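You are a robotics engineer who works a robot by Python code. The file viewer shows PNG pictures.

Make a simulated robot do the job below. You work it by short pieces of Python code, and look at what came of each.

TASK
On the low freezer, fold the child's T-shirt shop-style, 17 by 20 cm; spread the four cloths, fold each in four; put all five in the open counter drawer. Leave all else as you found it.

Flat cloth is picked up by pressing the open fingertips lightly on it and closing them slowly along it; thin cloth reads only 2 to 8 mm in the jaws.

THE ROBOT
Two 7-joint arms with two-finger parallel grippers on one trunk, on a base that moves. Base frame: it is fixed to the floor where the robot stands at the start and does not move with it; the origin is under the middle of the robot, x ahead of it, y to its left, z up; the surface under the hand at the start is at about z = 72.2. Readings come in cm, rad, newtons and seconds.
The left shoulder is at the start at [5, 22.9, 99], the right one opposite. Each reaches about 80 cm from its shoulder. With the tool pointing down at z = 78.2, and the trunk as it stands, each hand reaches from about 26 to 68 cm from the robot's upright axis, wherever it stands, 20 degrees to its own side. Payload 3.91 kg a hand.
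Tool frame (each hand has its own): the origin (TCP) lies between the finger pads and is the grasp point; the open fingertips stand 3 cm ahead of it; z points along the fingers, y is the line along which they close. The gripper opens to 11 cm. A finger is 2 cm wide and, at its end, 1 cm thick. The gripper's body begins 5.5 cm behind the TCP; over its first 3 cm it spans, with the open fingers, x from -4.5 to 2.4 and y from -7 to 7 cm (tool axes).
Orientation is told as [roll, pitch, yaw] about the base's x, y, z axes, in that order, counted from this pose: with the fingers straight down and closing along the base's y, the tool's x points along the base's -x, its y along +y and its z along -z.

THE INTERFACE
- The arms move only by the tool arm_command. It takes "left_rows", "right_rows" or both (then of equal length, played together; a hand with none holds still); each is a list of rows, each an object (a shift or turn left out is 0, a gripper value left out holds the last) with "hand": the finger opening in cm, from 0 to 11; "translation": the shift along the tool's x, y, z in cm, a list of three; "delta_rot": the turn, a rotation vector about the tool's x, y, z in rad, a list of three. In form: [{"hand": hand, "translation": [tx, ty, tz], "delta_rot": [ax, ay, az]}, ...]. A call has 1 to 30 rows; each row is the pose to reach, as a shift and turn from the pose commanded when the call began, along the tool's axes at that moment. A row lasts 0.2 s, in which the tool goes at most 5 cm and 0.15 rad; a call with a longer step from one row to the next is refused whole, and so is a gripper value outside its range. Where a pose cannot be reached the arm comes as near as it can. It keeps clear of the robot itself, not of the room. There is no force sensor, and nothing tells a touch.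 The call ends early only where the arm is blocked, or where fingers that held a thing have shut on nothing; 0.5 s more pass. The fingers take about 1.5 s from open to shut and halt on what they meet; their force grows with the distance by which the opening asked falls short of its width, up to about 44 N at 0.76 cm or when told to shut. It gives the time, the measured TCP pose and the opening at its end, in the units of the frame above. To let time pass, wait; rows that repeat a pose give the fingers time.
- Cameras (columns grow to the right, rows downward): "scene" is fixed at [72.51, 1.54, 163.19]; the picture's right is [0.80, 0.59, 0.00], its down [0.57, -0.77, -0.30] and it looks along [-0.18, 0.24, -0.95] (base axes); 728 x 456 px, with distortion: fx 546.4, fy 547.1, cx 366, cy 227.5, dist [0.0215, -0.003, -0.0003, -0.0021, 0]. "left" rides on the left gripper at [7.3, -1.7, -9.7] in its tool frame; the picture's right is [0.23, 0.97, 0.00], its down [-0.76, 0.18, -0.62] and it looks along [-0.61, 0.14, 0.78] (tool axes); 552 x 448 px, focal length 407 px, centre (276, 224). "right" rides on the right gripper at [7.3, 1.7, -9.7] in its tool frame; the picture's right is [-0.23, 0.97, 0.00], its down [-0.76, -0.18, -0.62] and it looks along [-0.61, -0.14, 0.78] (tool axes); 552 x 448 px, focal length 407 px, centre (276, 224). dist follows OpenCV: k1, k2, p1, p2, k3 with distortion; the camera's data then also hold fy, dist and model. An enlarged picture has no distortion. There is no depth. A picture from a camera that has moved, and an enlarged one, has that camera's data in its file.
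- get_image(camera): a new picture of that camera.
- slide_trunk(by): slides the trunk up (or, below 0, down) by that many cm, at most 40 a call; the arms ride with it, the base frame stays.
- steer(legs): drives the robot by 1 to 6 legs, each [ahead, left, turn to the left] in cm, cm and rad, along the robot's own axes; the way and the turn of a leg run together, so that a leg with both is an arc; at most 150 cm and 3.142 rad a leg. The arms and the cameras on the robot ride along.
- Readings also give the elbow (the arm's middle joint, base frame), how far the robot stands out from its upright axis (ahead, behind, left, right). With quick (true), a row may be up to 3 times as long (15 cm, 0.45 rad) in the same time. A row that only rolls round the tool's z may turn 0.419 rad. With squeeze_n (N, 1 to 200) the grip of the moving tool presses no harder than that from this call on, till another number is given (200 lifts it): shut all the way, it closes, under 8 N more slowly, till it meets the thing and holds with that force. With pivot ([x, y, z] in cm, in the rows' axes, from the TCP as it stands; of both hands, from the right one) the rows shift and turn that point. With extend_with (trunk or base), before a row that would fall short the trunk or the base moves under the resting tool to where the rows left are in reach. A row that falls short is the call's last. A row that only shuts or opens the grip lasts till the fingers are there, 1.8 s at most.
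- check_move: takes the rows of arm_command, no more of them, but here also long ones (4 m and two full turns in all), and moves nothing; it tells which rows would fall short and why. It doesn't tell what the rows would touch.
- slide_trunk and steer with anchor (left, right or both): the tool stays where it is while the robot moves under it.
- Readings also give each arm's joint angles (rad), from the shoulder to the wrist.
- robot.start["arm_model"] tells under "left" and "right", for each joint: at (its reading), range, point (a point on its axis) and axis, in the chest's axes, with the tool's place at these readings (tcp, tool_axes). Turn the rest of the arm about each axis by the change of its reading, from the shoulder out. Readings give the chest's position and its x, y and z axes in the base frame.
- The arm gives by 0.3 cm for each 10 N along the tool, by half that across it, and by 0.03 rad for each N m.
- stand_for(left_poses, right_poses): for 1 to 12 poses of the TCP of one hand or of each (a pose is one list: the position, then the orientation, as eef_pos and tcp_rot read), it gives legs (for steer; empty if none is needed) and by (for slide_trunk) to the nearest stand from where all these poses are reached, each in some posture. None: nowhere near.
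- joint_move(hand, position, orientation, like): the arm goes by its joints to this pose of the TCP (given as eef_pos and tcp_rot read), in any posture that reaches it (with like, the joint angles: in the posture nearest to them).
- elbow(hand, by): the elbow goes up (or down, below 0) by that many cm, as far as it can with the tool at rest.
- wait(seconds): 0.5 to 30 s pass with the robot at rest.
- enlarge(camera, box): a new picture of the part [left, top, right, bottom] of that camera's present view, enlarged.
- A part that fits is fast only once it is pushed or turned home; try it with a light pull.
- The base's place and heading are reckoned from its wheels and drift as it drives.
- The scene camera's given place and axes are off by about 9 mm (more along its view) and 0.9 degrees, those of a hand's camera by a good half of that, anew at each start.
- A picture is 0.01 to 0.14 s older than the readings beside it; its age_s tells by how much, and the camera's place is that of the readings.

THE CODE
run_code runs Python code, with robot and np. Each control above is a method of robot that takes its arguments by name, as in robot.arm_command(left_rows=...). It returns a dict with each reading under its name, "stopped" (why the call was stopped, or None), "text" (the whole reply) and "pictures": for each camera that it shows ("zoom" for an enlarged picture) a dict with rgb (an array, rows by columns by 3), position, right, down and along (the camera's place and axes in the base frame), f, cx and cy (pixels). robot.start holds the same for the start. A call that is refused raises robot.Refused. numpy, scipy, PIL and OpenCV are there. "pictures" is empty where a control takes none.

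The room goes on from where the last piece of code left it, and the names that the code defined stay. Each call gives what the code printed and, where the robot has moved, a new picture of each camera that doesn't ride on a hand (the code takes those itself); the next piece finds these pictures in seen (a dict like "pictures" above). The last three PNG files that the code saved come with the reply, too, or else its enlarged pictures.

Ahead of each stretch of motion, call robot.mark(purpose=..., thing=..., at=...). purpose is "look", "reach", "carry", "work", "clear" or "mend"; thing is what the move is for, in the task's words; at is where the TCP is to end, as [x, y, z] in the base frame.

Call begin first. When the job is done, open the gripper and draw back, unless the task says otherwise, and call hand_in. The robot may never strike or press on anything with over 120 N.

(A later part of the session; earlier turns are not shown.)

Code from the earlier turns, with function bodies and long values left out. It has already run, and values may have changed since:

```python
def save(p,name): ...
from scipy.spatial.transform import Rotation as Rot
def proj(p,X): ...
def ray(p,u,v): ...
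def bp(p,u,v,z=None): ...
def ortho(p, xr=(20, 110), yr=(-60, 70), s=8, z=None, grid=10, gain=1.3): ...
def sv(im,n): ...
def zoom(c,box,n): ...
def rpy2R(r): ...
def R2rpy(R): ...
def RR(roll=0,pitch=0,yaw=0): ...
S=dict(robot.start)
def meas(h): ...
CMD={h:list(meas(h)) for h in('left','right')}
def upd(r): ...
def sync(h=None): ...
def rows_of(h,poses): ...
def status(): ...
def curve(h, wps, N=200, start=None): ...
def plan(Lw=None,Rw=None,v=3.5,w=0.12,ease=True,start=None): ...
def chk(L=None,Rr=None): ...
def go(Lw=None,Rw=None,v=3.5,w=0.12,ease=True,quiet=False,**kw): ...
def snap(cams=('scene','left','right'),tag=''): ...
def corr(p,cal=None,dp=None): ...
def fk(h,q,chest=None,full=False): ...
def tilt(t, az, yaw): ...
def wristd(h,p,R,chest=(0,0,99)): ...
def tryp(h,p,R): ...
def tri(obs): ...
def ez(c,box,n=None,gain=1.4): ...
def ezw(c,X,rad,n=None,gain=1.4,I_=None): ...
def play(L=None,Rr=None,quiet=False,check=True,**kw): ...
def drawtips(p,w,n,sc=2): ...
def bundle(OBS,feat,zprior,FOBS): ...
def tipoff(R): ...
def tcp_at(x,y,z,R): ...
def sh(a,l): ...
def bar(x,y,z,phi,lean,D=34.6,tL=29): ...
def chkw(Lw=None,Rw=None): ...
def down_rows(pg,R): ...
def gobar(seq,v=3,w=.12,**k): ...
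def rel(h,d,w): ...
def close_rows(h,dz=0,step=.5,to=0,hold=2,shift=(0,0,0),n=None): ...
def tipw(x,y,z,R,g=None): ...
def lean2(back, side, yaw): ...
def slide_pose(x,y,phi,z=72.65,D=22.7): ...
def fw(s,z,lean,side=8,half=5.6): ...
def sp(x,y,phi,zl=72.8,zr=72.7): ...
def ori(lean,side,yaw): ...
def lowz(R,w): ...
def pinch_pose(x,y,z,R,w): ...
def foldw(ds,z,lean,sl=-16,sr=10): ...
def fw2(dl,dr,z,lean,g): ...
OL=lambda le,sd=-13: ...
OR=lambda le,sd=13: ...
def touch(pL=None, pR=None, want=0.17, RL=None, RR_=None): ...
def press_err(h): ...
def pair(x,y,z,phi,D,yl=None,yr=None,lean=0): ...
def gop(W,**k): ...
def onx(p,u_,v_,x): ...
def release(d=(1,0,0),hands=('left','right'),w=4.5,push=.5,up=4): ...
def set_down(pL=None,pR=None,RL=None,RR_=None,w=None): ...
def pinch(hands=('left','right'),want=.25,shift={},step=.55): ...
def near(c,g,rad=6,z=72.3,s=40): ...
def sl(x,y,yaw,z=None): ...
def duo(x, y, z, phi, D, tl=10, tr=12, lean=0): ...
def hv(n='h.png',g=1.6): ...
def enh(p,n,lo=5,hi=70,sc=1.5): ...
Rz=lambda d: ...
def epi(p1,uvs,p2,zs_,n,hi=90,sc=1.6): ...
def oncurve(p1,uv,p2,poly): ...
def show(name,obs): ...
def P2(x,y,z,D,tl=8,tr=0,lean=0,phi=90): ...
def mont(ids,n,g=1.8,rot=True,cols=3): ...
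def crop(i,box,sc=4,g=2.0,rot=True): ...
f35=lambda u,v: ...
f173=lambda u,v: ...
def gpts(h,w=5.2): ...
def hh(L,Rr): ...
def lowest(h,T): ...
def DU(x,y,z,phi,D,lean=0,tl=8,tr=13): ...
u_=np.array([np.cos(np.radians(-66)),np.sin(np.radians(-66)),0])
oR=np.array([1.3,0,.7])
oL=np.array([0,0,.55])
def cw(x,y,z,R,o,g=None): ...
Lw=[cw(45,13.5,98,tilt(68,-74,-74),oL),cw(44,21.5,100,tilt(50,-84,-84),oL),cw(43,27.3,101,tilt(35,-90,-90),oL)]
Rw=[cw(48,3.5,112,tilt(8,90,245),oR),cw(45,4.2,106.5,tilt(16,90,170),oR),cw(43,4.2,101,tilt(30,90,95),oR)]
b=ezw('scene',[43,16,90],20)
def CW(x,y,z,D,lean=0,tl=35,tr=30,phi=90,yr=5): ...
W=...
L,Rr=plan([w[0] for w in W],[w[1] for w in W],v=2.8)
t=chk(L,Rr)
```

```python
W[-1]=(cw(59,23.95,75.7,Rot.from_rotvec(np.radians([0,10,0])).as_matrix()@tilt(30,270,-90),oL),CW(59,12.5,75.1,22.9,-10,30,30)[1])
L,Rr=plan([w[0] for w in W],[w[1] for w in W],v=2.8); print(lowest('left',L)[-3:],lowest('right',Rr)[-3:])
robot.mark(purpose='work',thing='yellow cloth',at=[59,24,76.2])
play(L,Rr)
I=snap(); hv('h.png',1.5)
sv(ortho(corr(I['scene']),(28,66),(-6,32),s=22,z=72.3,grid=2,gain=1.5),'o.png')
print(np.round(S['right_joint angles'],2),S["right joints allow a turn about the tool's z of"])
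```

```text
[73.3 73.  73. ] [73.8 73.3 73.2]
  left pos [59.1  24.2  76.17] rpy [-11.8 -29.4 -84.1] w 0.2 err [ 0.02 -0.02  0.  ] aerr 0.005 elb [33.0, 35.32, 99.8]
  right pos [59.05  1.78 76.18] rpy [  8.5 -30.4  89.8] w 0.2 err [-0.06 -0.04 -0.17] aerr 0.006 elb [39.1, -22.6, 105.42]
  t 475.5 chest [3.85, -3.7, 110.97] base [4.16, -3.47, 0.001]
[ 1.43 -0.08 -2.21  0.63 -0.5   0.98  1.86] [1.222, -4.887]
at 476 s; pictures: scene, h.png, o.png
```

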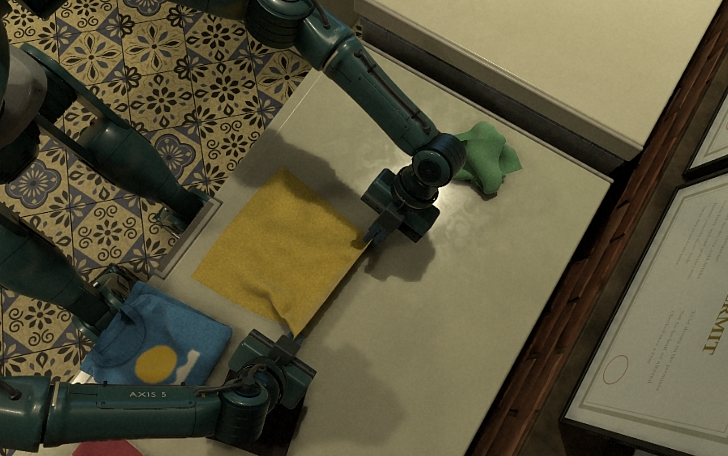

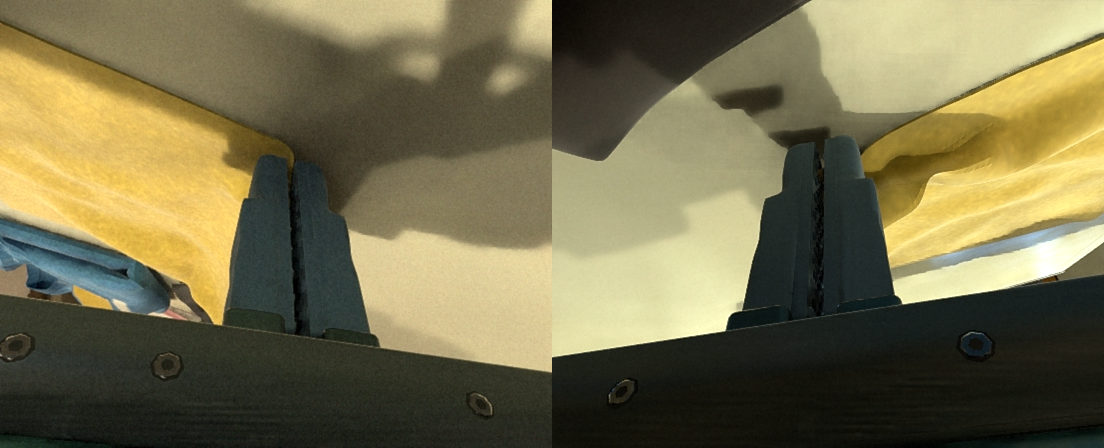

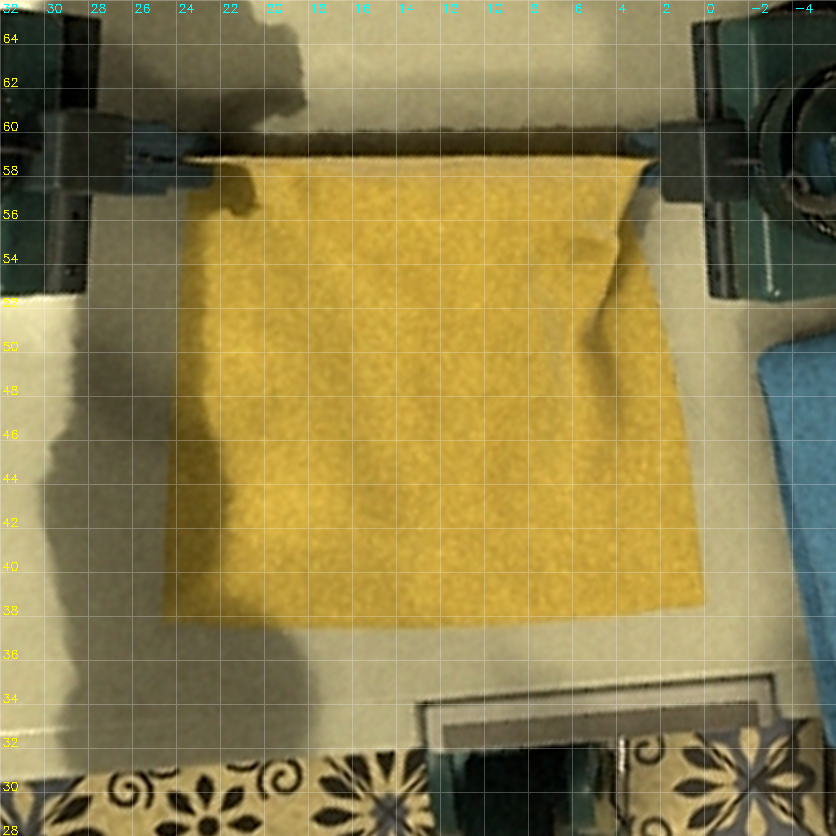

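```python
T={}
for h,s_ in(('left',1),('right',-1)):
    p,R=CMD[h]
    T[h]=[(p+np.array([dx,dy*s_,dz]),R,w) for dx,dy,dz,w in((.6,0,0,1.1),(1.4,.1,.1,2.1),(2.3,.3,.2,2.8),(2.9,.9,.5,3.0),(2.8,2.2,2.2,3.2),(1.8,3,4.6,3.6),(0,3.2,6.5,4))]
t=chk(T['left'],T['right']); print(t,lowest('left',T['left']),lowest('right',T['right']))
if 'every row' in t:
    robot.mark(purpose='clear',thing='yellow cloth',at=[59,27.4,82.7])
    play(T['left'],T['right'])
    I=snap(); hv('h.png',1.5)
    sv(ortho(corr(I['scene']),(28,66),(-6,32),s=22,z=72.3,grid=2,gain=1.5),'o.png')
```

```text
right hand would fall short: row 4 (row 4: the arm is stretched; short by 0.7 cm and 0.0 rad; another posture of the arm reaches the last pose; with extend_with the robot looks for a place from which the rows are in reach) [72.9 72.9 72.9 73.2 74.9 77.2 79.1] [73.1 73.1 73.2 73.5 75.2 77.5 79.4]
at 476 s; pictures: scene
```

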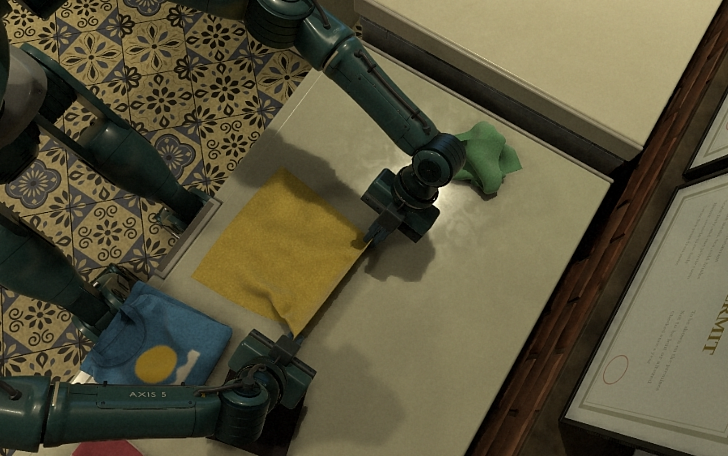

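```python
T={}
for h,s_ in(('left',1),('right',-1)):
    p,R=CMD[h]; T[h]=[]
    for dx,dy,dz,w,k in((.6,0,0,1.1,1),(1.4,.1,.1,2.1,3),(2.3,.3,.2,2.8,6),(2.9,.9,.5,3.0,8),(2.8,2.2,2.2,3.2,10),(1.8,3,4.6,3.6,10),(0,3.2,6.5,4,10)):
        Rk=Rot.from_rotvec([0,-np.radians(k),0]).as_matrix()@R
        T[h].append((p+2.95*R[:,2]-2.95*Rk[:,2]+np.array([dx,dy*s_,dz]),Rk,w))
t=chk(T['left'],T['right']); print(t,lowest('left',T['left']),lowest('right',T['right']))
if 'every row' in t:
    robot.mark(purpose='clear',thing='yellow cloth',at=[58.6,27.4,82.7])
    play(T['left'],T['right'])
    I=snap(); hv('h.png',1.5)
    sv(ortho(corr(I['scene']),(28,66),(-6,32),s=22,z=72.3,grid=2,gain=1.5),'o.png')
```

```text
every row is in reach [72.9 73.  73.2 73.6 75.4 77.8 79.7] [73.1 73.3 73.5 73.8 75.4 77.8 79.7]
  left pos [58.67 27.41 82.63] rpy [ -0.3 -30.  -89.8] w 4.05 err [ 0.03 -0.01 -0.08] aerr 0.004 elb [29.11, 40.99, 102.0]
  right pos [58.65 -1.54 82.74] rpy [ -3.4 -29.9  95.7] w 4.01 err [-0.01 -0.16 -0.15] aerr 0.010 elb [39.7, -29.3, 113.89]
  t 477.4 chest [3.87, -3.7, 110.96] base [4.17, -3.47, 0.001]
at 477 s; pictures: scene, h.png, o.png
```

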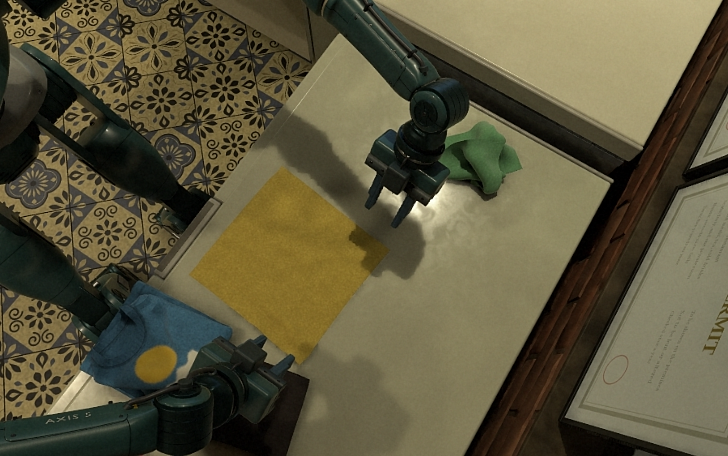

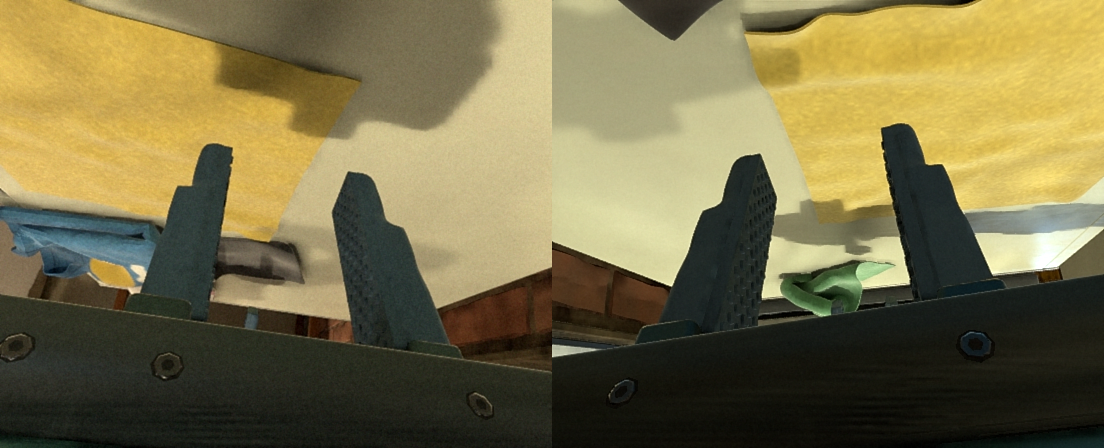

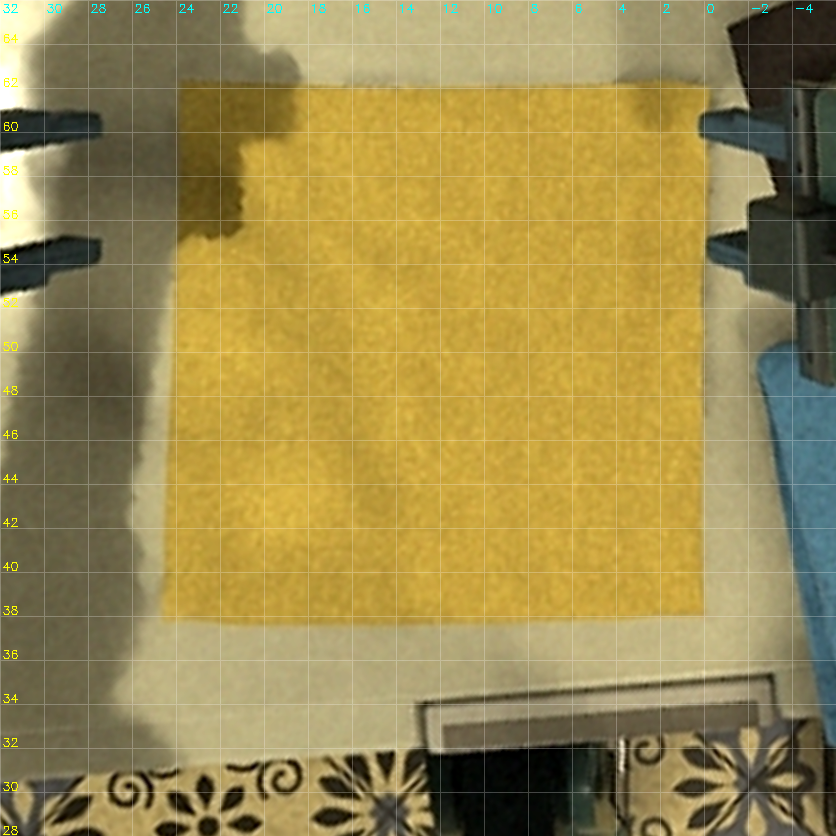

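```python
phi=90.3
gL=np.array([50.0,22.9]); gR=np.array([50.15,1.9])
RL=tilt(0,phi+180,phi-180); RRr=tilt(0,phi,phi)
pL=pinch_pose(*gL,72.4,RL,5.2); pR=pinch_pose(*gR,72.4,RRr,5.2)
robot.mark(purpose='reach',thing='yellow cloth',at=list(np.round(pL,1)))
go([(pL+[2.5,1.5,5],tilt(10,270,-90),5.0),(pL+[0,0,3],RL,5.2)],[(pR+[2.5,-1,5.3],tilt(10,90,92),5.0),(pR+[0,0,3],RRr,5.2)],v=3)
I=snap()
o1=ortho(corr(I['left']),(34,66),(10,30),s=22,z=72.35,grid=2,gain=1.4); o2=ortho(corr(I['right']),(34,66),(-6,14),s=22,z=72.35,grid=2,gain=1.4)
sv(np.hstack([o1,o2]),'o.png'); print(np.round(S['right_joint angles'],2),S["right joints allow a turn about the tool's z of"])
```

```text
left pos [49.96 22.9  78.4 ] rpy [  0.1   0.  -89.6] w 5.04 err [-0.04 -0.    0.05] aerr 0.003 elb [27.77, 42.49, 102.8]
  right pos [50.19  1.92 78.22] rpy [-0.2  0.  90.2] w 5.18 err [ 0.04  0.02 -0.13] aerr 0.004 elb [38.8, -19.49, 115.0]
  t 479.1 chest [3.84, -3.69, 110.99] base [4.17, -3.47, 0.001]
[ 1.75 -0.18 -2.35  1.24 -1.04  0.9   2.73] [0.349, -5.76]
at 479 s; pictures: scene, o.png
```

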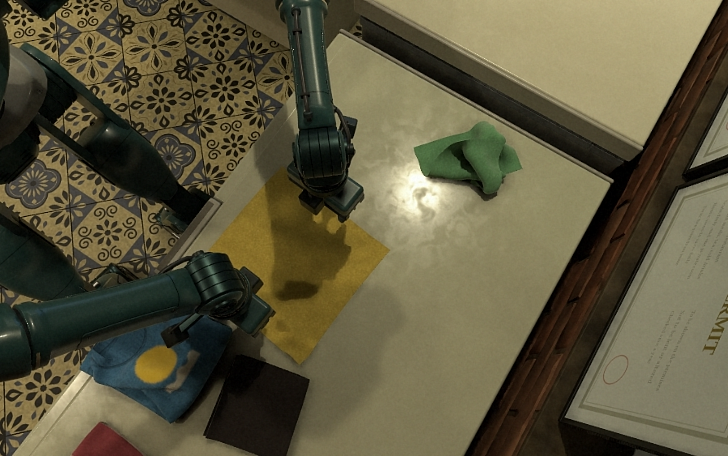

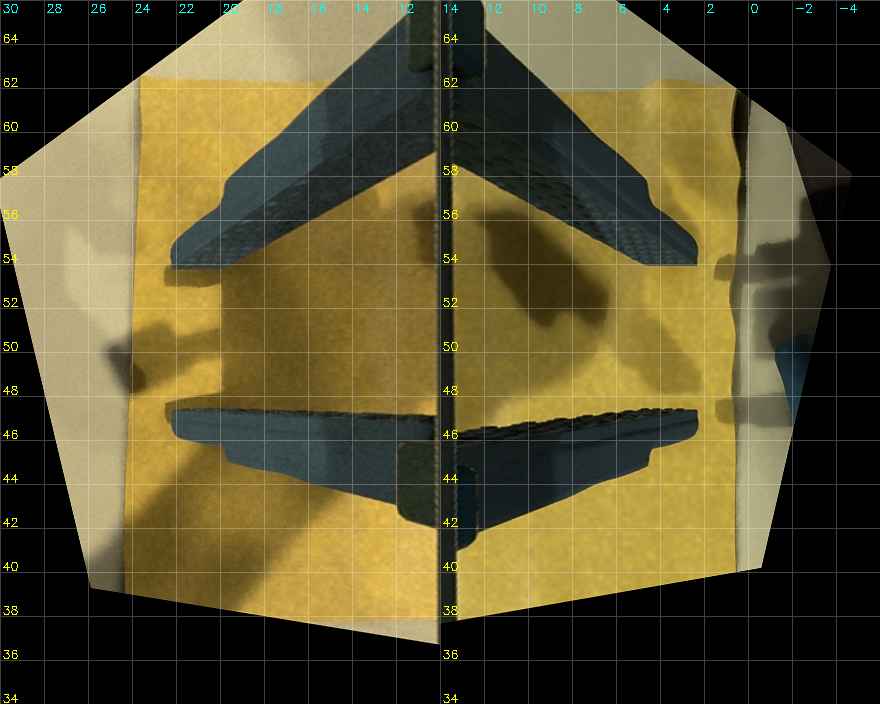

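```python
def touch(hands=('left','right'),need=.1):
    for k in range(3):
        lo=[h for h in hands if press_err(h)<need]
        if not lo: return
        T={h:[rel(h,[0,0,-.22 if h in lo else 0],None)] for h in hands}
        play(T.get('left'),T.get('right'),quiet=True); print('lower',lo,[round(press_err(h),2) for h in hands])
sync()
gL=np.array([50.15,22.75]); gR=np.array([49.95,1.95])
pL=pinch_pose(*gL,72.35,RL,5.2); pR=pinch_pose(*gR,72.35,RRr,5.2)
robot.mark(purpose='reach',thing='yellow cloth',at=list(np.round(pL,1)))
set_down(pL,pR,RL,RRr); touch()
ok=pinch(); print(ok)
I=snap(); hv('h.png',1.4)
```

```text
left press 0.25 dz 0.00 z 75.55
right press 0.22 dz -0.03 z 75.52
  left pos [50.26 22.73 75.53] rpy [  0.2  -0.1 -89.8] w 0.85 err [ 0.11 -0.02  0.23] aerr 0.004 elb [28.0, 41.7, 101.7]
  right pos [49.94  1.89 75.51] rpy [-0.4  0.  90. ] w 0.25 err [-0.01 -0.06  0.24] aerr 0.009 elb [39.3, -20.3, 111.7]
  t 489.3 chest [3.78, -3.72, 111.09] base [4.17, -3.47, 0.001]
True
at 489 s; pictures: scene, h.png
```

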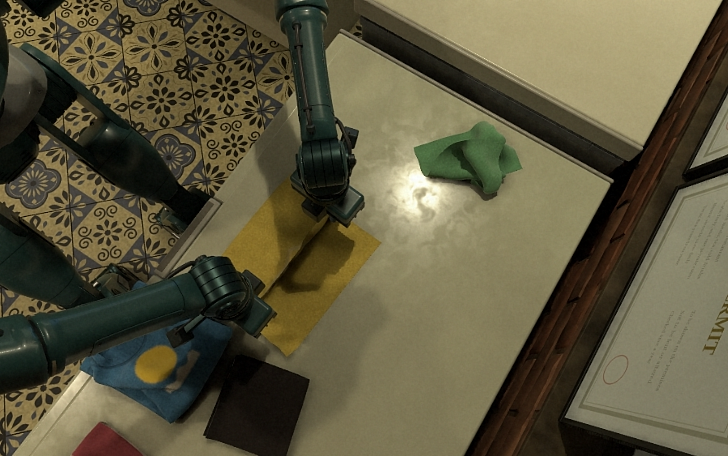

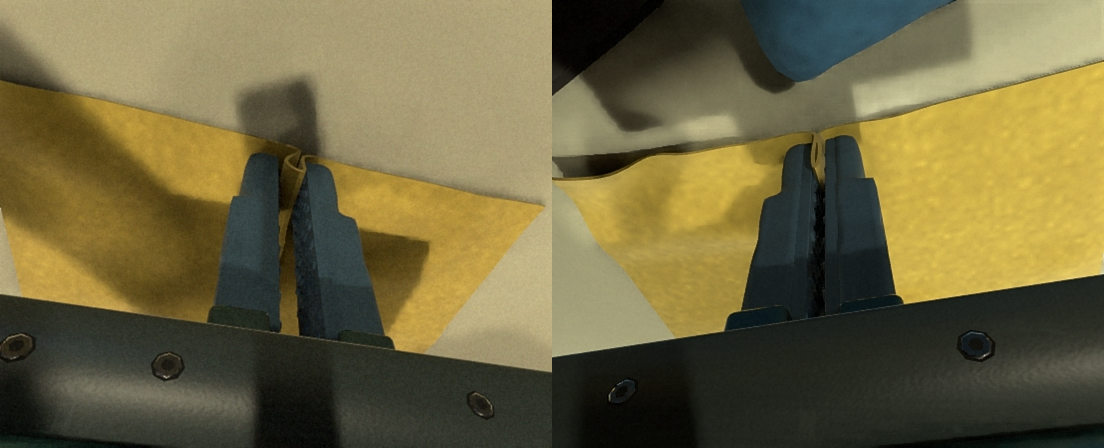

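```python
for y_ in (12,14):
  for tf,tn in ((8,13),(3,18),(0,21)):
    print(y_,tf,tn,chkw([tipw(37,y_,72.6,tilt(tn,0,0))],[tipw(46.4,y_,72.6,tilt(tf,180,180))])[:170])
D=float(np.linalg.norm(gL-gR)); M=(gL+gR)/2; print(D,M)
W=[P2(M[0],M[1],75,D,0,0,0,phi),P2(M[0]-1,M[1],83,D+.1,0,0,0,phi),P2(42,12.6,86,D+.1,0,2,-5,91),P2(29,12.8,85,D+.1,0,6,-16,93)]
W2=[P2(28.3,12.8,79,D+.1,0,8,-18,93),P2(35,12.6,76,D+.1,0,8,-20,92),P2(41.5,12.4,74.5,D+.1,0,8,-22,91),P2(45.8,12.3,73.4,D+.1,0,8,-22,90)]
print(chkw([w[0] for w in W+W2],[w[1] for w in W+W2]))
```

```text
12 8 13 every row is in reach
12 3 18 every row is in reach
12 0 21 every row is in reach
14 8 13 right hand would fall short: row 1 (row 1: joint 2 at its end (1 is at the shoulder); short by 0.9 cm and 0.105 rad; the last pose is in reach with the trunk moved by -15
14 3 18 every row is in reach
14 0 21 every row is in reach
20.800961516237656 [50.05 12.35]
every row is in reach
at 489 s; pictures: scene
```

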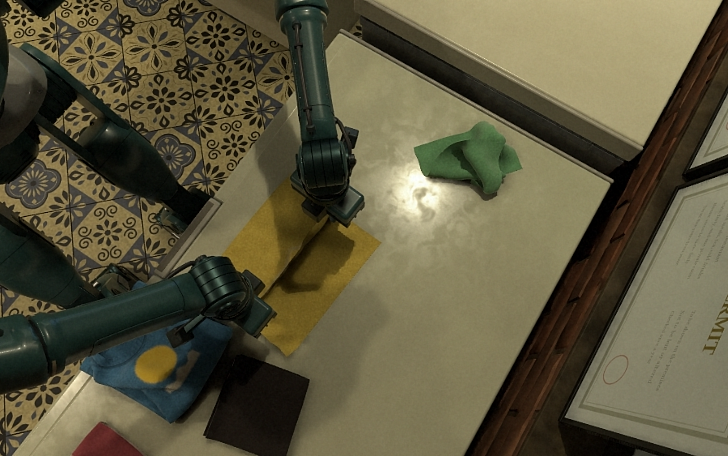

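```python
robot.mark(purpose='work',thing='yellow cloth',at=[47,22.8,76.2])
gop(W,v=2.8)
I=snap(); hv('h.png',1.5)
```

```text
left pos [29.31 23.34 87.92] rpy [-16.1  -0.1 -87.2] w 0.86 err [0.04 0.06 0.08] aerr 0.004 elb [18.09, 48.68, 107.89]
  right pos [30.38  2.04 87.78] rpy [16.  -5.6 91.3] w 0.25 err [ 0.01 -0.06 -0.04] aerr 0.004 elb [37.21, -24.1, 123.39]
  t 492.4 chest [3.86, -3.7, 110.96] base [4.17, -3.47, 0.001]
at 493 s; pictures: scene, h.png
```

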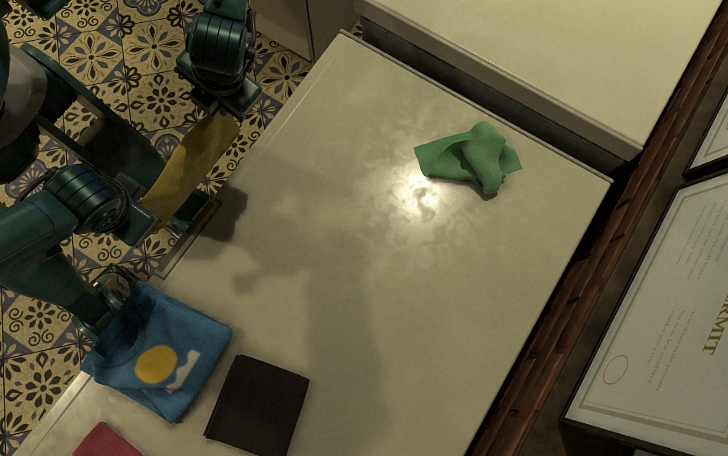

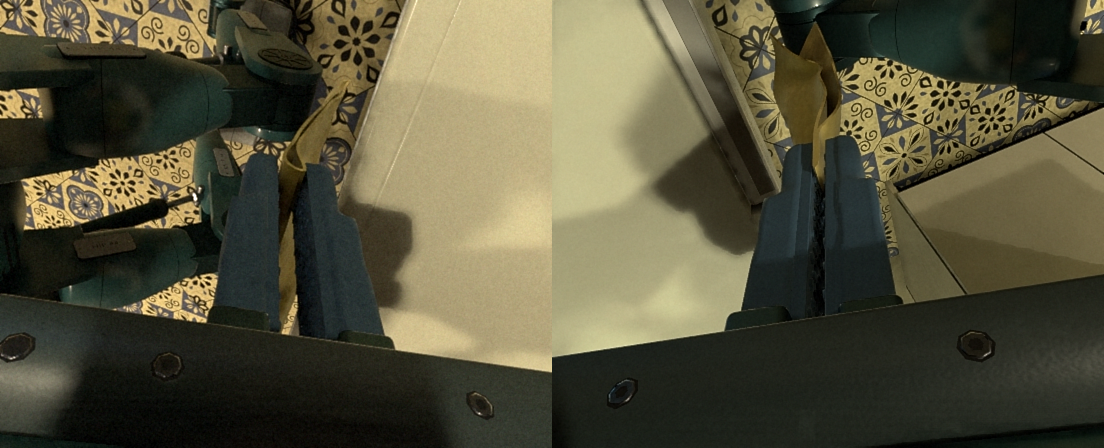

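```python
gop(W2,v=2.5,quiet=True)
robot.mark(purpose='clear',thing='yellow cloth',at=[50,22.8,81.5])
T=release((1,0,0),w=4.2,push=1.1,up=5)
for h in T: T[h]=[(p+[0,0,.3 if i>0 else 0],R,g) for i,(p,R,g) in enumerate(T[h])]
play(T['left'],T['right'])
I=snap(); hv('h.png',1.4)
sv(ortho(corr(I['scene']),(28,56),(-6,32),s=22,z=72.5,grid=2,gain=1.5),'o.png')
```

```text
left pos [50.4  22.79 81.37] rpy [-22.2  -0.3 -90. ] w 4.16 err [ 0.07  0.04 -0.07] aerr 0.006 elb [32.1, 38.29, 103.1]
  right pos [50.24  1.38 81.39] rpy [22.3 -7.3 87.1] w 4.25 err [-0.07 -0.06 -0.02] aerr 0.004 elb [39.59, -22.39, 110.8]
  t 498.1 chest [3.87, -3.69, 110.98] base [4.17, -3.47, 0.001]
at 498 s; pictures: scene, h.png, o.png
```

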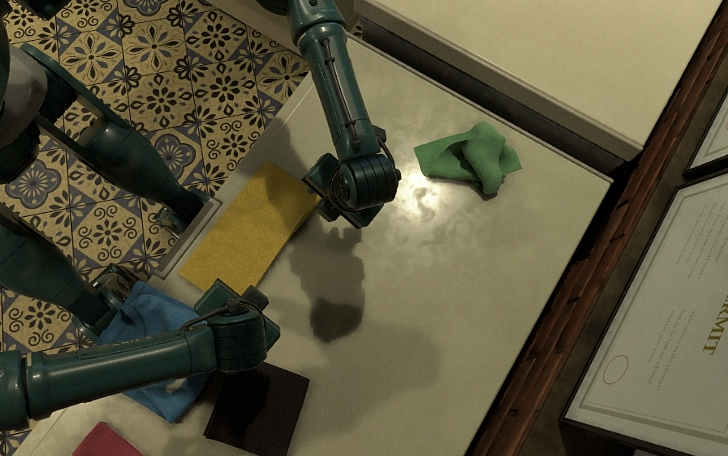

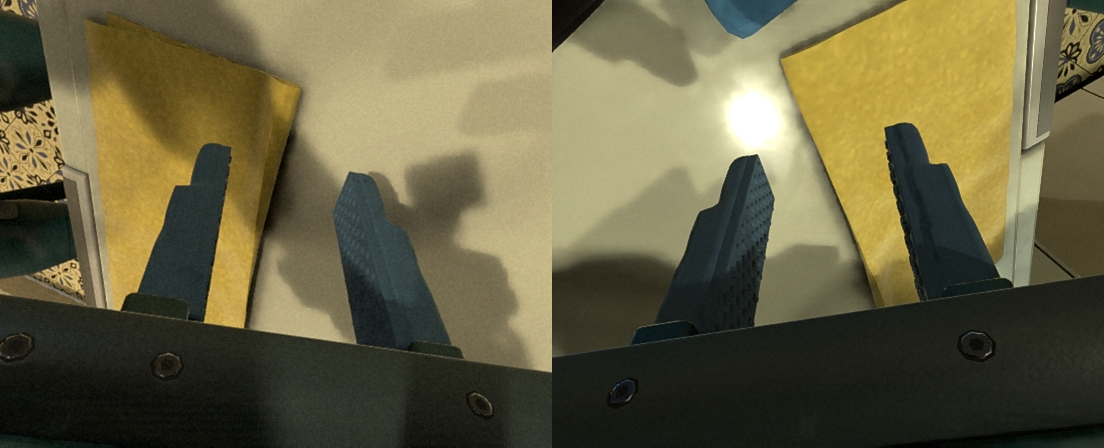

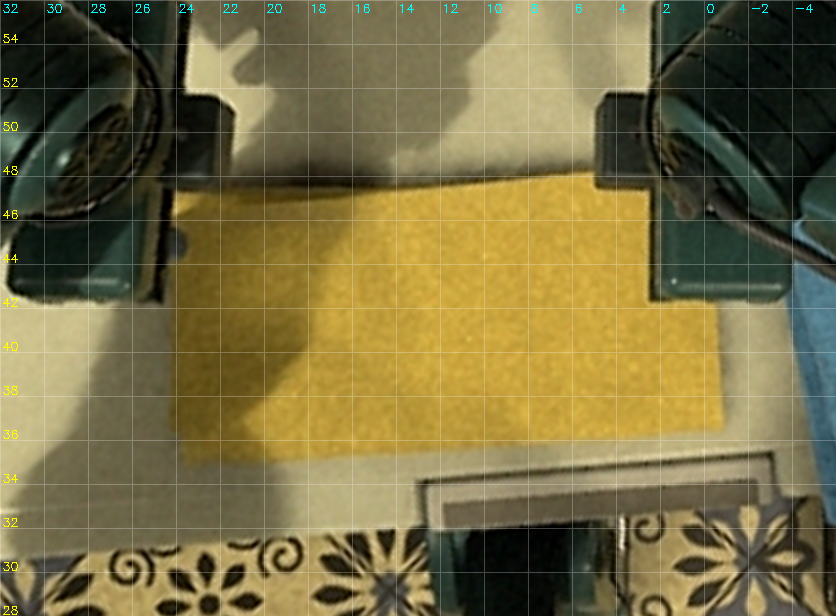

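```python
gL=np.array([37.1,11.5]); gR=np.array([45.9,12.4])
RL=tilt(16,3,3); RRr=tilt(6,183,183)
pL=pinch_pose(*gL,72.5,RL,5.2); pR=pinch_pose(*gR,72.5,RRr,5.2)
Lw=[(np.array([41,20,81.5]),tilt(6,-45,-45),4.8),(pL+[0,0,3],RL,5.2)]
Rw=[(np.array([49.5,5,81.5]),RR(10,0,135),4.8),(pR+[0,0,3],RRr,5.2)]
L,Rr=plan(Lw,Rw,v=3,w=.13); t=chk(L,Rr); print(t,len(L),hh(L,Rr),lowest('left',L).min(),lowest('right',Rr).min())
if 'every row' in t and hh(L,Rr).min()>2:
    robot.mark(purpose='reach',thing='yellow cloth',at=list(np.round(pL,1)))
    play(L,Rr)
    I=snap(); hv('h.png',1.4)
    o1=ortho(corr(I['left']),(32,54),(-4,28),s=20,z=72.6,grid=2,gain=1.4); o2=ortho(corr(I['right']),(32,54),(-4,28),s=20,z=72.6,grid=2,gain=1.4)
    sv(np.hstack([o1,o2]),'o.png')
```

```text
every row is in reach 15 [13.  12.6 12.  11.3 10.6  9.7  8.8  8.   7.1  6.   4.9  4.1  3.5  3.3  3.3] 75.5 75.5
  left pos [36.28 11.45 78.58] rpy [  0.  -15.9   3. ] w 5.06 err [-0.01 -0.01 -0.02] aerr 0.001 elb [26.19, 40.8, 96.99]
  right pos [46.1  12.39 78.49] rpy [   0.1   -6.1 -176.9] w 5.15 err [-0.11 -0.03 -0.04] aerr 0.004 elb [36.69, -13.18, 108.1]
  t 501.5 chest [3.83, -3.68, 111.01] base [4.17, -3.47, 0.001]
at 501 s; pictures: scene, h.png, o.png
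```

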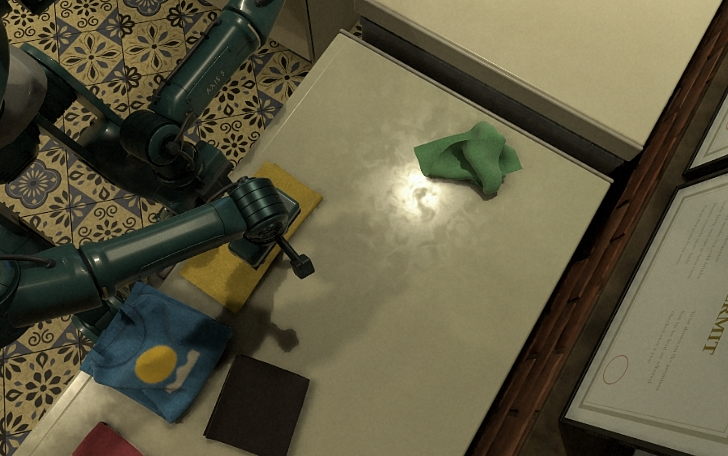

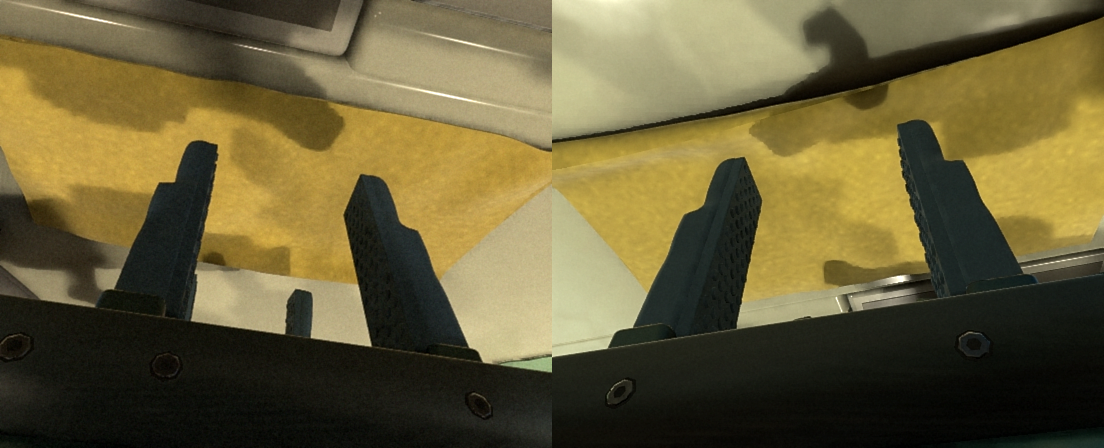

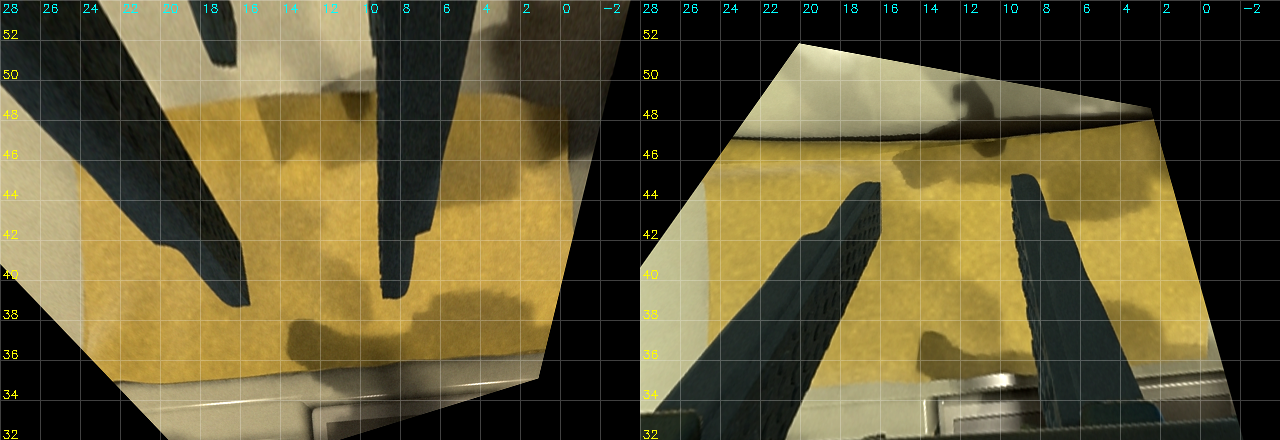

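```python
sync()
gL=np.array([37.0,11.5]); gR=np.array([46.0,12.4])
pL=pinch_pose(*gL,72.45,RL,5.2); pR=pinch_pose(*gR,72.45,RRr,5.2)
robot.mark(purpose='reach',thing='yellow cloth',at=list(np.round(pL,1)))
set_down(pL,pR,RL,RRr); touch()
ok=pinch(); print(ok)
I=snap(); hv('h.png',1.4)
```

```text
left press 0.15 dz -0.10 z 75.7
right press 0.15 dz -0.10 z 75.63
  left pos [36.2  11.43 75.72] rpy [  0.  -16.1   2.7] w 0.67 err [ 0.01 -0.03  0.27] aerr 0.006 elb [25.5, 40.69, 96.0]
  right pos [46.41 12.45 75.62] rpy [  -0.3   -6.1 -176.8] w 0.34 err [0.1  0.03 0.24] aerr 0.006 elb [35.97, -12.69, 105.11]
  t 511.7 chest [3.78, -3.71, 110.98] base [4.17, -3.47, 0.001]
True
at 512 s; pictures: scene, h.png
```

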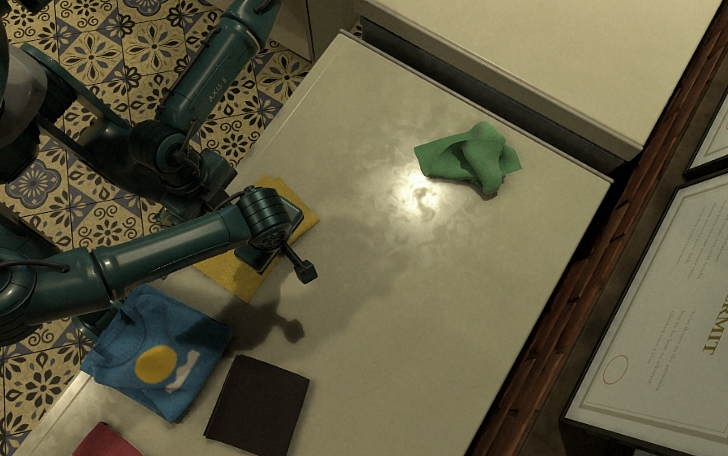

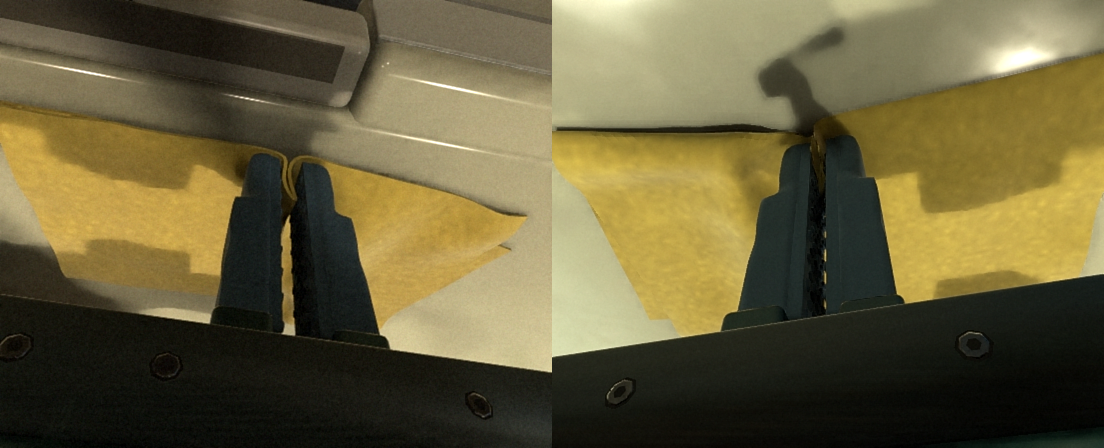

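```python
pl,Rl=meas('left'); pr,Rr_=meas('right'); tl_=pl+2.95*Rl[:,2]; tr_=pr+2.95*Rr_[:,2]; M=(tl_+tr_)/2; v_=tl_-tr_; print(M,v_,np.degrees(np.arctan2(v_[1],v_[0]))%360,np.linalg.norm(v_))
W=[DU(M[0],M[1],75,185,9.15,0,16,6),DU(M[0]-.5,M[1]+.5,83.5,183,9.15,0,16,6),DU(36,16.5,86,140,9.0,-5,13,9),DU(28,20,85,94,8.9,-20,9,13)]
L,Rr=plan([w[0] for w in W],[w[1] for w in W],v=2.8,w=.115); t=chk(L,Rr); print(t,len(L),hh(L,Rr))
W3=[DU(27.5,20,79,94,8.9,-23,9,13),DU(34,20,76,94,8.9,-23,9,13),DU(41.5,20,73.6,94,8.9,-21,9,14)]
print(chkw([w[0] for w in W+W3],[w[1] for w in W+W3]))
if 'every row' in t and hh(L,Rr).min()>2:
    robot.mark(purpose='work',thing='yellow cloth',at=[42.2,25,76.3])
    play(L,Rr)
    I=snap(); hv('h.png',1.5)
```

```text
[41.55590175 11.95782891 72.78630548] [-9.07744258 -0.97878625  0.19879529] 186.15420973737363 9.132223492560257
left hand would fall short: row 7, 8, 9, 10, 11, 12 (row 7: joint 4 at its end (1 is at the shoulder); short by 0.7 cm and 0.052 rad; another posture of the arm reaches the last pose; with extend_with the robot looks for a place from which the rows are in reach) 20 [3.6 3.6 3.6 3.6 3.6 3.5 3.3 3.2 3.1 3.2 3.4 3.4 3.4 3.3 3.3 3.3 3.3 3.3 3.3 3.3]
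left hand would fall short: row 3, 4 (row 3: joint 4 at its end (1 is at the shoulder); short by 7.3 cm and 0.611 rad; another posture of the arm reaches the last pose; with extend_with the robot looks for a place from which the rows are in reach)
at 512 s; pictures: scene
```

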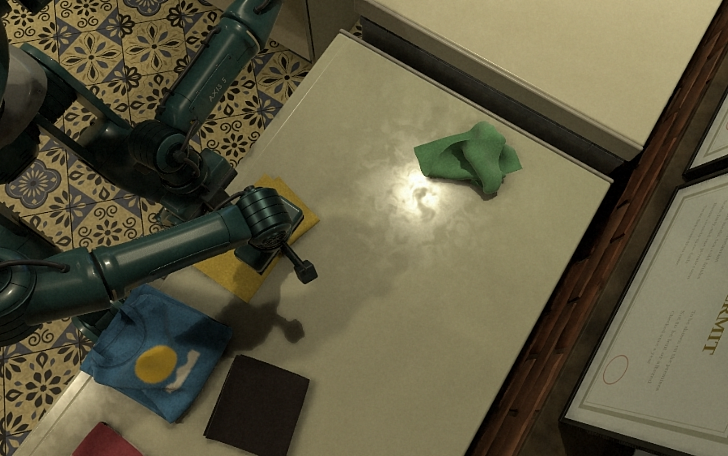

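```python
W=[DU(M[0],M[1],75,185,9.15,0,16,6),DU(M[0]+1,M[1],83,180,9.15,0,14,8),DU(43,14,85.5,135,9.0,-4,10,12),DU(36,18.5,85.5,100,8.9,-14,9,13),DU(28.3,20,84.5,94,8.9,-21,9,13)]
L,Rr=plan([w[0] for w in W],[w[1] for w in W],v=2.8,w=.115); t=chk(L,Rr); print(t,len(L),hh(L,Rr))
print(chkw([w[0] for w in W+W3],[w[1] for w in W+W3]))
if 'every row' in t and hh(L,Rr).min()>2:
    robot.mark(purpose='work',thing='yellow cloth',at=[42.2,25,76.3])
    play(L,Rr)
    I=snap(); hv('h.png',1.5)
```

```text
every row is in reach 21 [3.5 3.6 3.7 3.7 3.4 3.1 2.7 2.5 2.4 2.7 3.1 3.5 3.7 3.7 3.5 3.4 3.3 3.3 3.4 3.3 3.3]
every row is in reach
  left pos [29.   25.06 87.32] rpy [-21.5  -8.5 -82.6] w 0.34 err [0.   0.09 0.1 ] aerr 0.005 elb [14.48, 49.6, 108.32]
  right pos [29.75 14.96 87.13] rpy [ 21.3 -12.5  89.2] w 0.34 err [ 0.07 -0.01 -0.05] aerr 0.007 elb [37.78, -16.58, 116.11]
  t 516.4 chest [3.83, -3.7, 110.93] base [4.17, -3.47, 0.001]
at 517 s; pictures: scene, h.png
```

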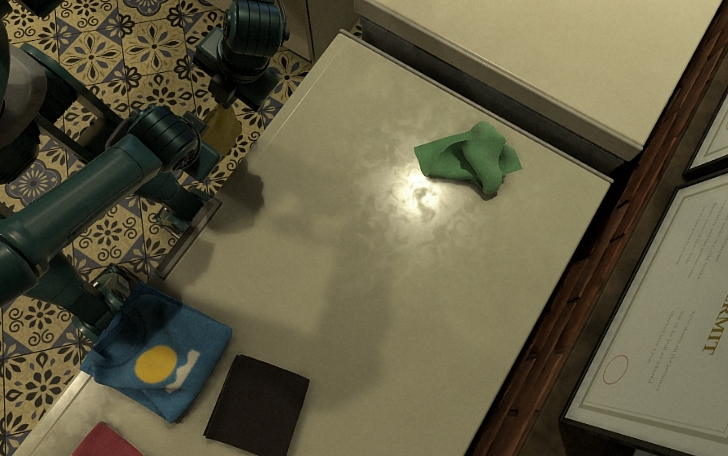

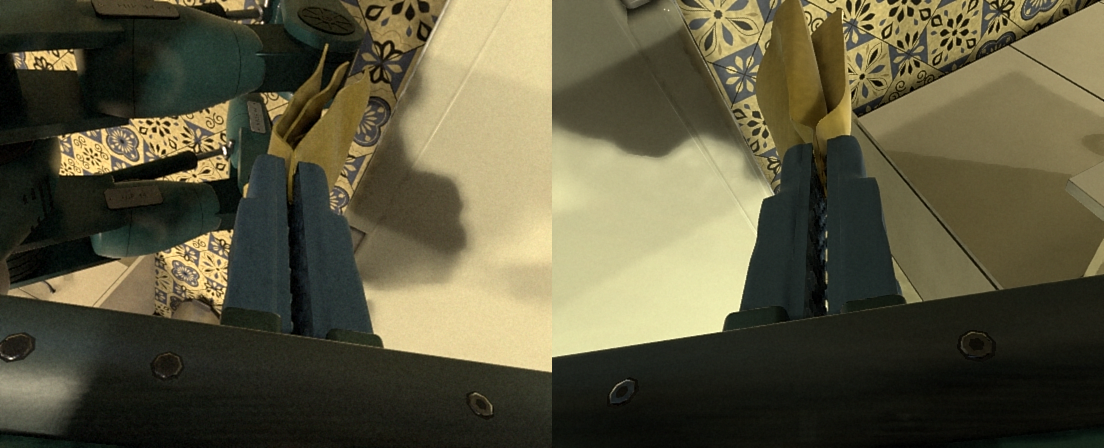

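```python
gop(W3,v=2.2,quiet=True)
robot.mark(purpose='clear',thing='yellow cloth',at=[46,25,81])
T=release((1,.07,0),w=4.0,push=1.1,up=4.5)
for h in T: T[h]=[(p+[0,0,.3 if i>0 else 0],R,g) for i,(p,R,g) in enumerate(T[h])]
print(chk(T['left'],T['right']),lowest('left',T['left']),lowest('right',T['right']))
play(T['left'],T['right'])
I=snap(); hv('h.png',1.4)
sv(ortho(corr(I['scene']),(26,52),(6,34),s=26,z=72.9,grid=2,gain=1.5),'o.png')
```

```text
right hand would fall short: row 4 (row 4: joint 2 at its end (1 is at the shoulder); short by 0.4 cm and 0.0 rad; another posture of the arm reaches the last pose; with extend_with the robot looks for a place from which the rows are in reach) [72.9 73.1 73.  73.2 74.4 77.1] [72.8 73.  72.9 73.1 74.3 77. ]
Traceback (most recent call last):
  File "code188", line 6, in <module>
    play(T['left'],T['right'])
    ~~~~^^^^^^^^^^^^^^^^^^^^^^
  File "code14", line 8, in play
    if 'every row is in reach' not in t: raise RuntimeError(t)
                                         ^^^^^^^^^^^^^^^^^^^^^
RuntimeError: right hand would fall short: row 4 (row 4: joint 2 at its end (1 is at the shoulder); short by 0.4 cm and 0.0 rad; another posture of the arm reaches the last pose; with extend_with the robot looks for a place from which the rows are in reach)
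at 520 s; pictures: scene
```

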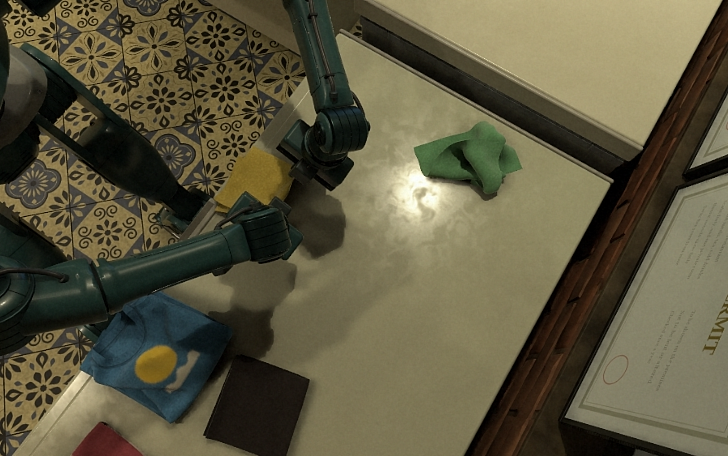

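```python
T=release((1,.0,0),w=4.0,push=1.1,up=4.5)
for h in T:
    o=[]
    for i,(p,R,g) in enumerate(T[h]):
        Rk=Rot.from_rotvec([np.radians(1.2*(i+1)) if h=='right' else 0,-np.radians(1.2*(i+1)),0]).as_matrix()@R
        o.append((p+2.95*R[:,2]-2.95*Rk[:,2]+[0,0,.2 if i>0 else 0],Rk,g))
    T[h]=o
print(chk(T['left'],T['right']),lowest('left',T['left']),lowest('right',T['right']))
play(T['left'],T['right'])
I=snap(); hv('h.png',1.4)
sv(ortho(corr(I['scene']),(26,52),(6,34),s=26,z=72.9,grid=2,gain=1.5),'o.png')
```

```text
every row is in reach [72.9 73.1 73.1 73.4 74.6 77.4] [72.8 73.  72.9 73.2 74.5 77.2]
  left pos [45.24 24.98 81.17] rpy [-14.2  -9.2 -84.1] w 4.03 err [0.07 0.01 0.04] aerr 0.006 elb [24.7, 44.78, 103.19]
  right pos [45.99 14.56 80.97] rpy [ 13.8 -20.3  91. ] w 4.03 err [ 0.12 -0.02 -0.01] aerr 0.005 elb [38.3, -17.1, 108.91]
  t 521.3 chest [3.86, -3.67, 111.06] base [4.17, -3.47, 0.001]
at 521 s; pictures: scene, h.png, o.png
```

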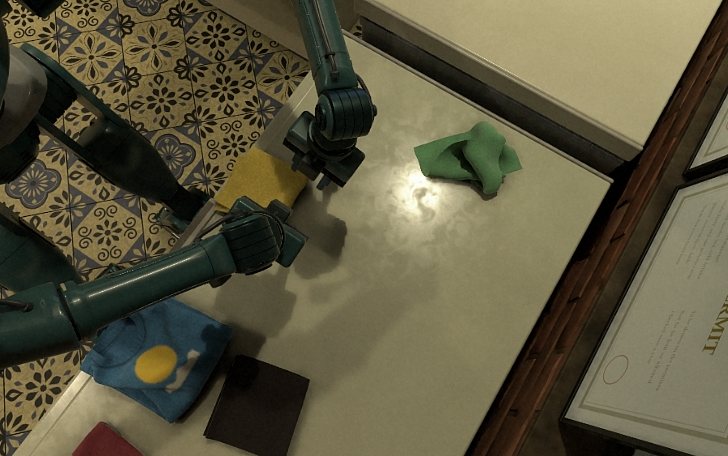

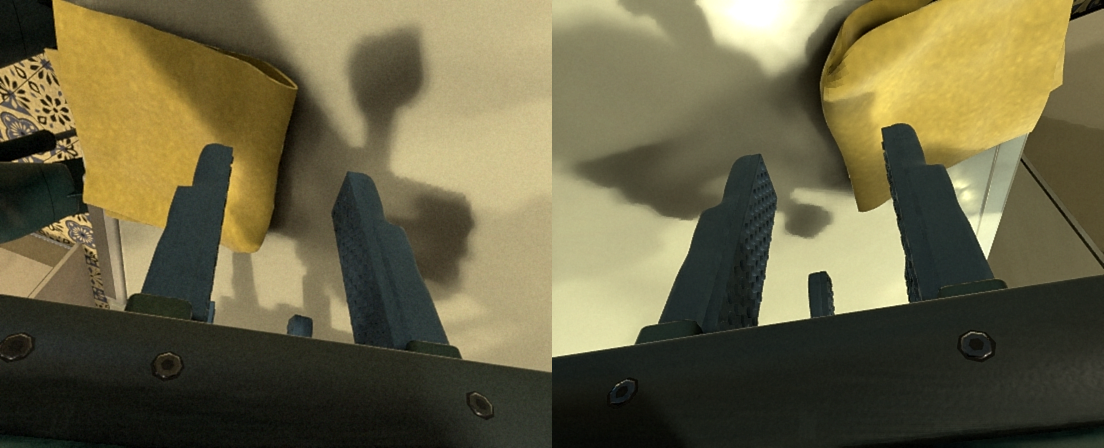

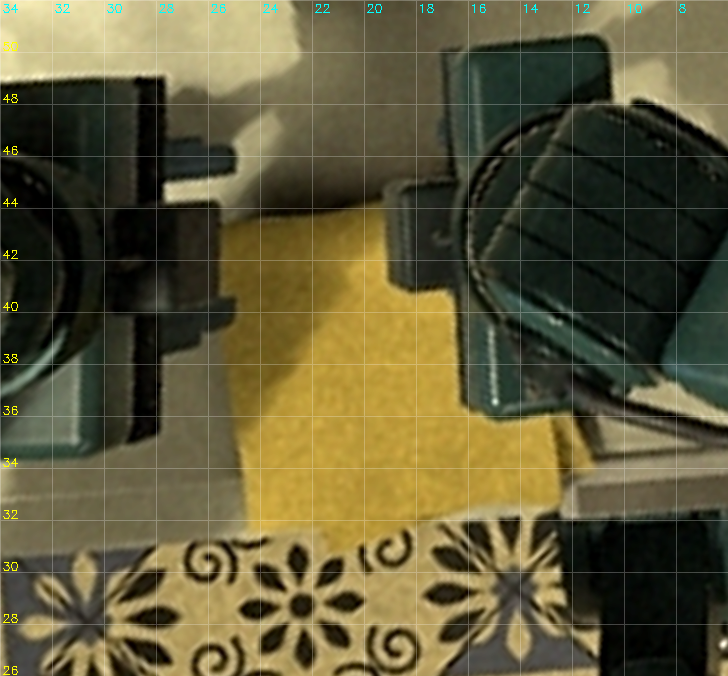

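```python
a=ez('left',[0,0,320,270],None); enh(a,'l.png',hi=190,sc=1.7)
c=ez('right',[250,0,552,240],None); enh(c,'r.png',hi=210,sc=1.7)
b=ez('scene',[200,135,320,235],None); enh(b,'s.png',hi=170,sc=1.7)
```

```text
at 521 s; pictures: l.png, r.png, s.png
```

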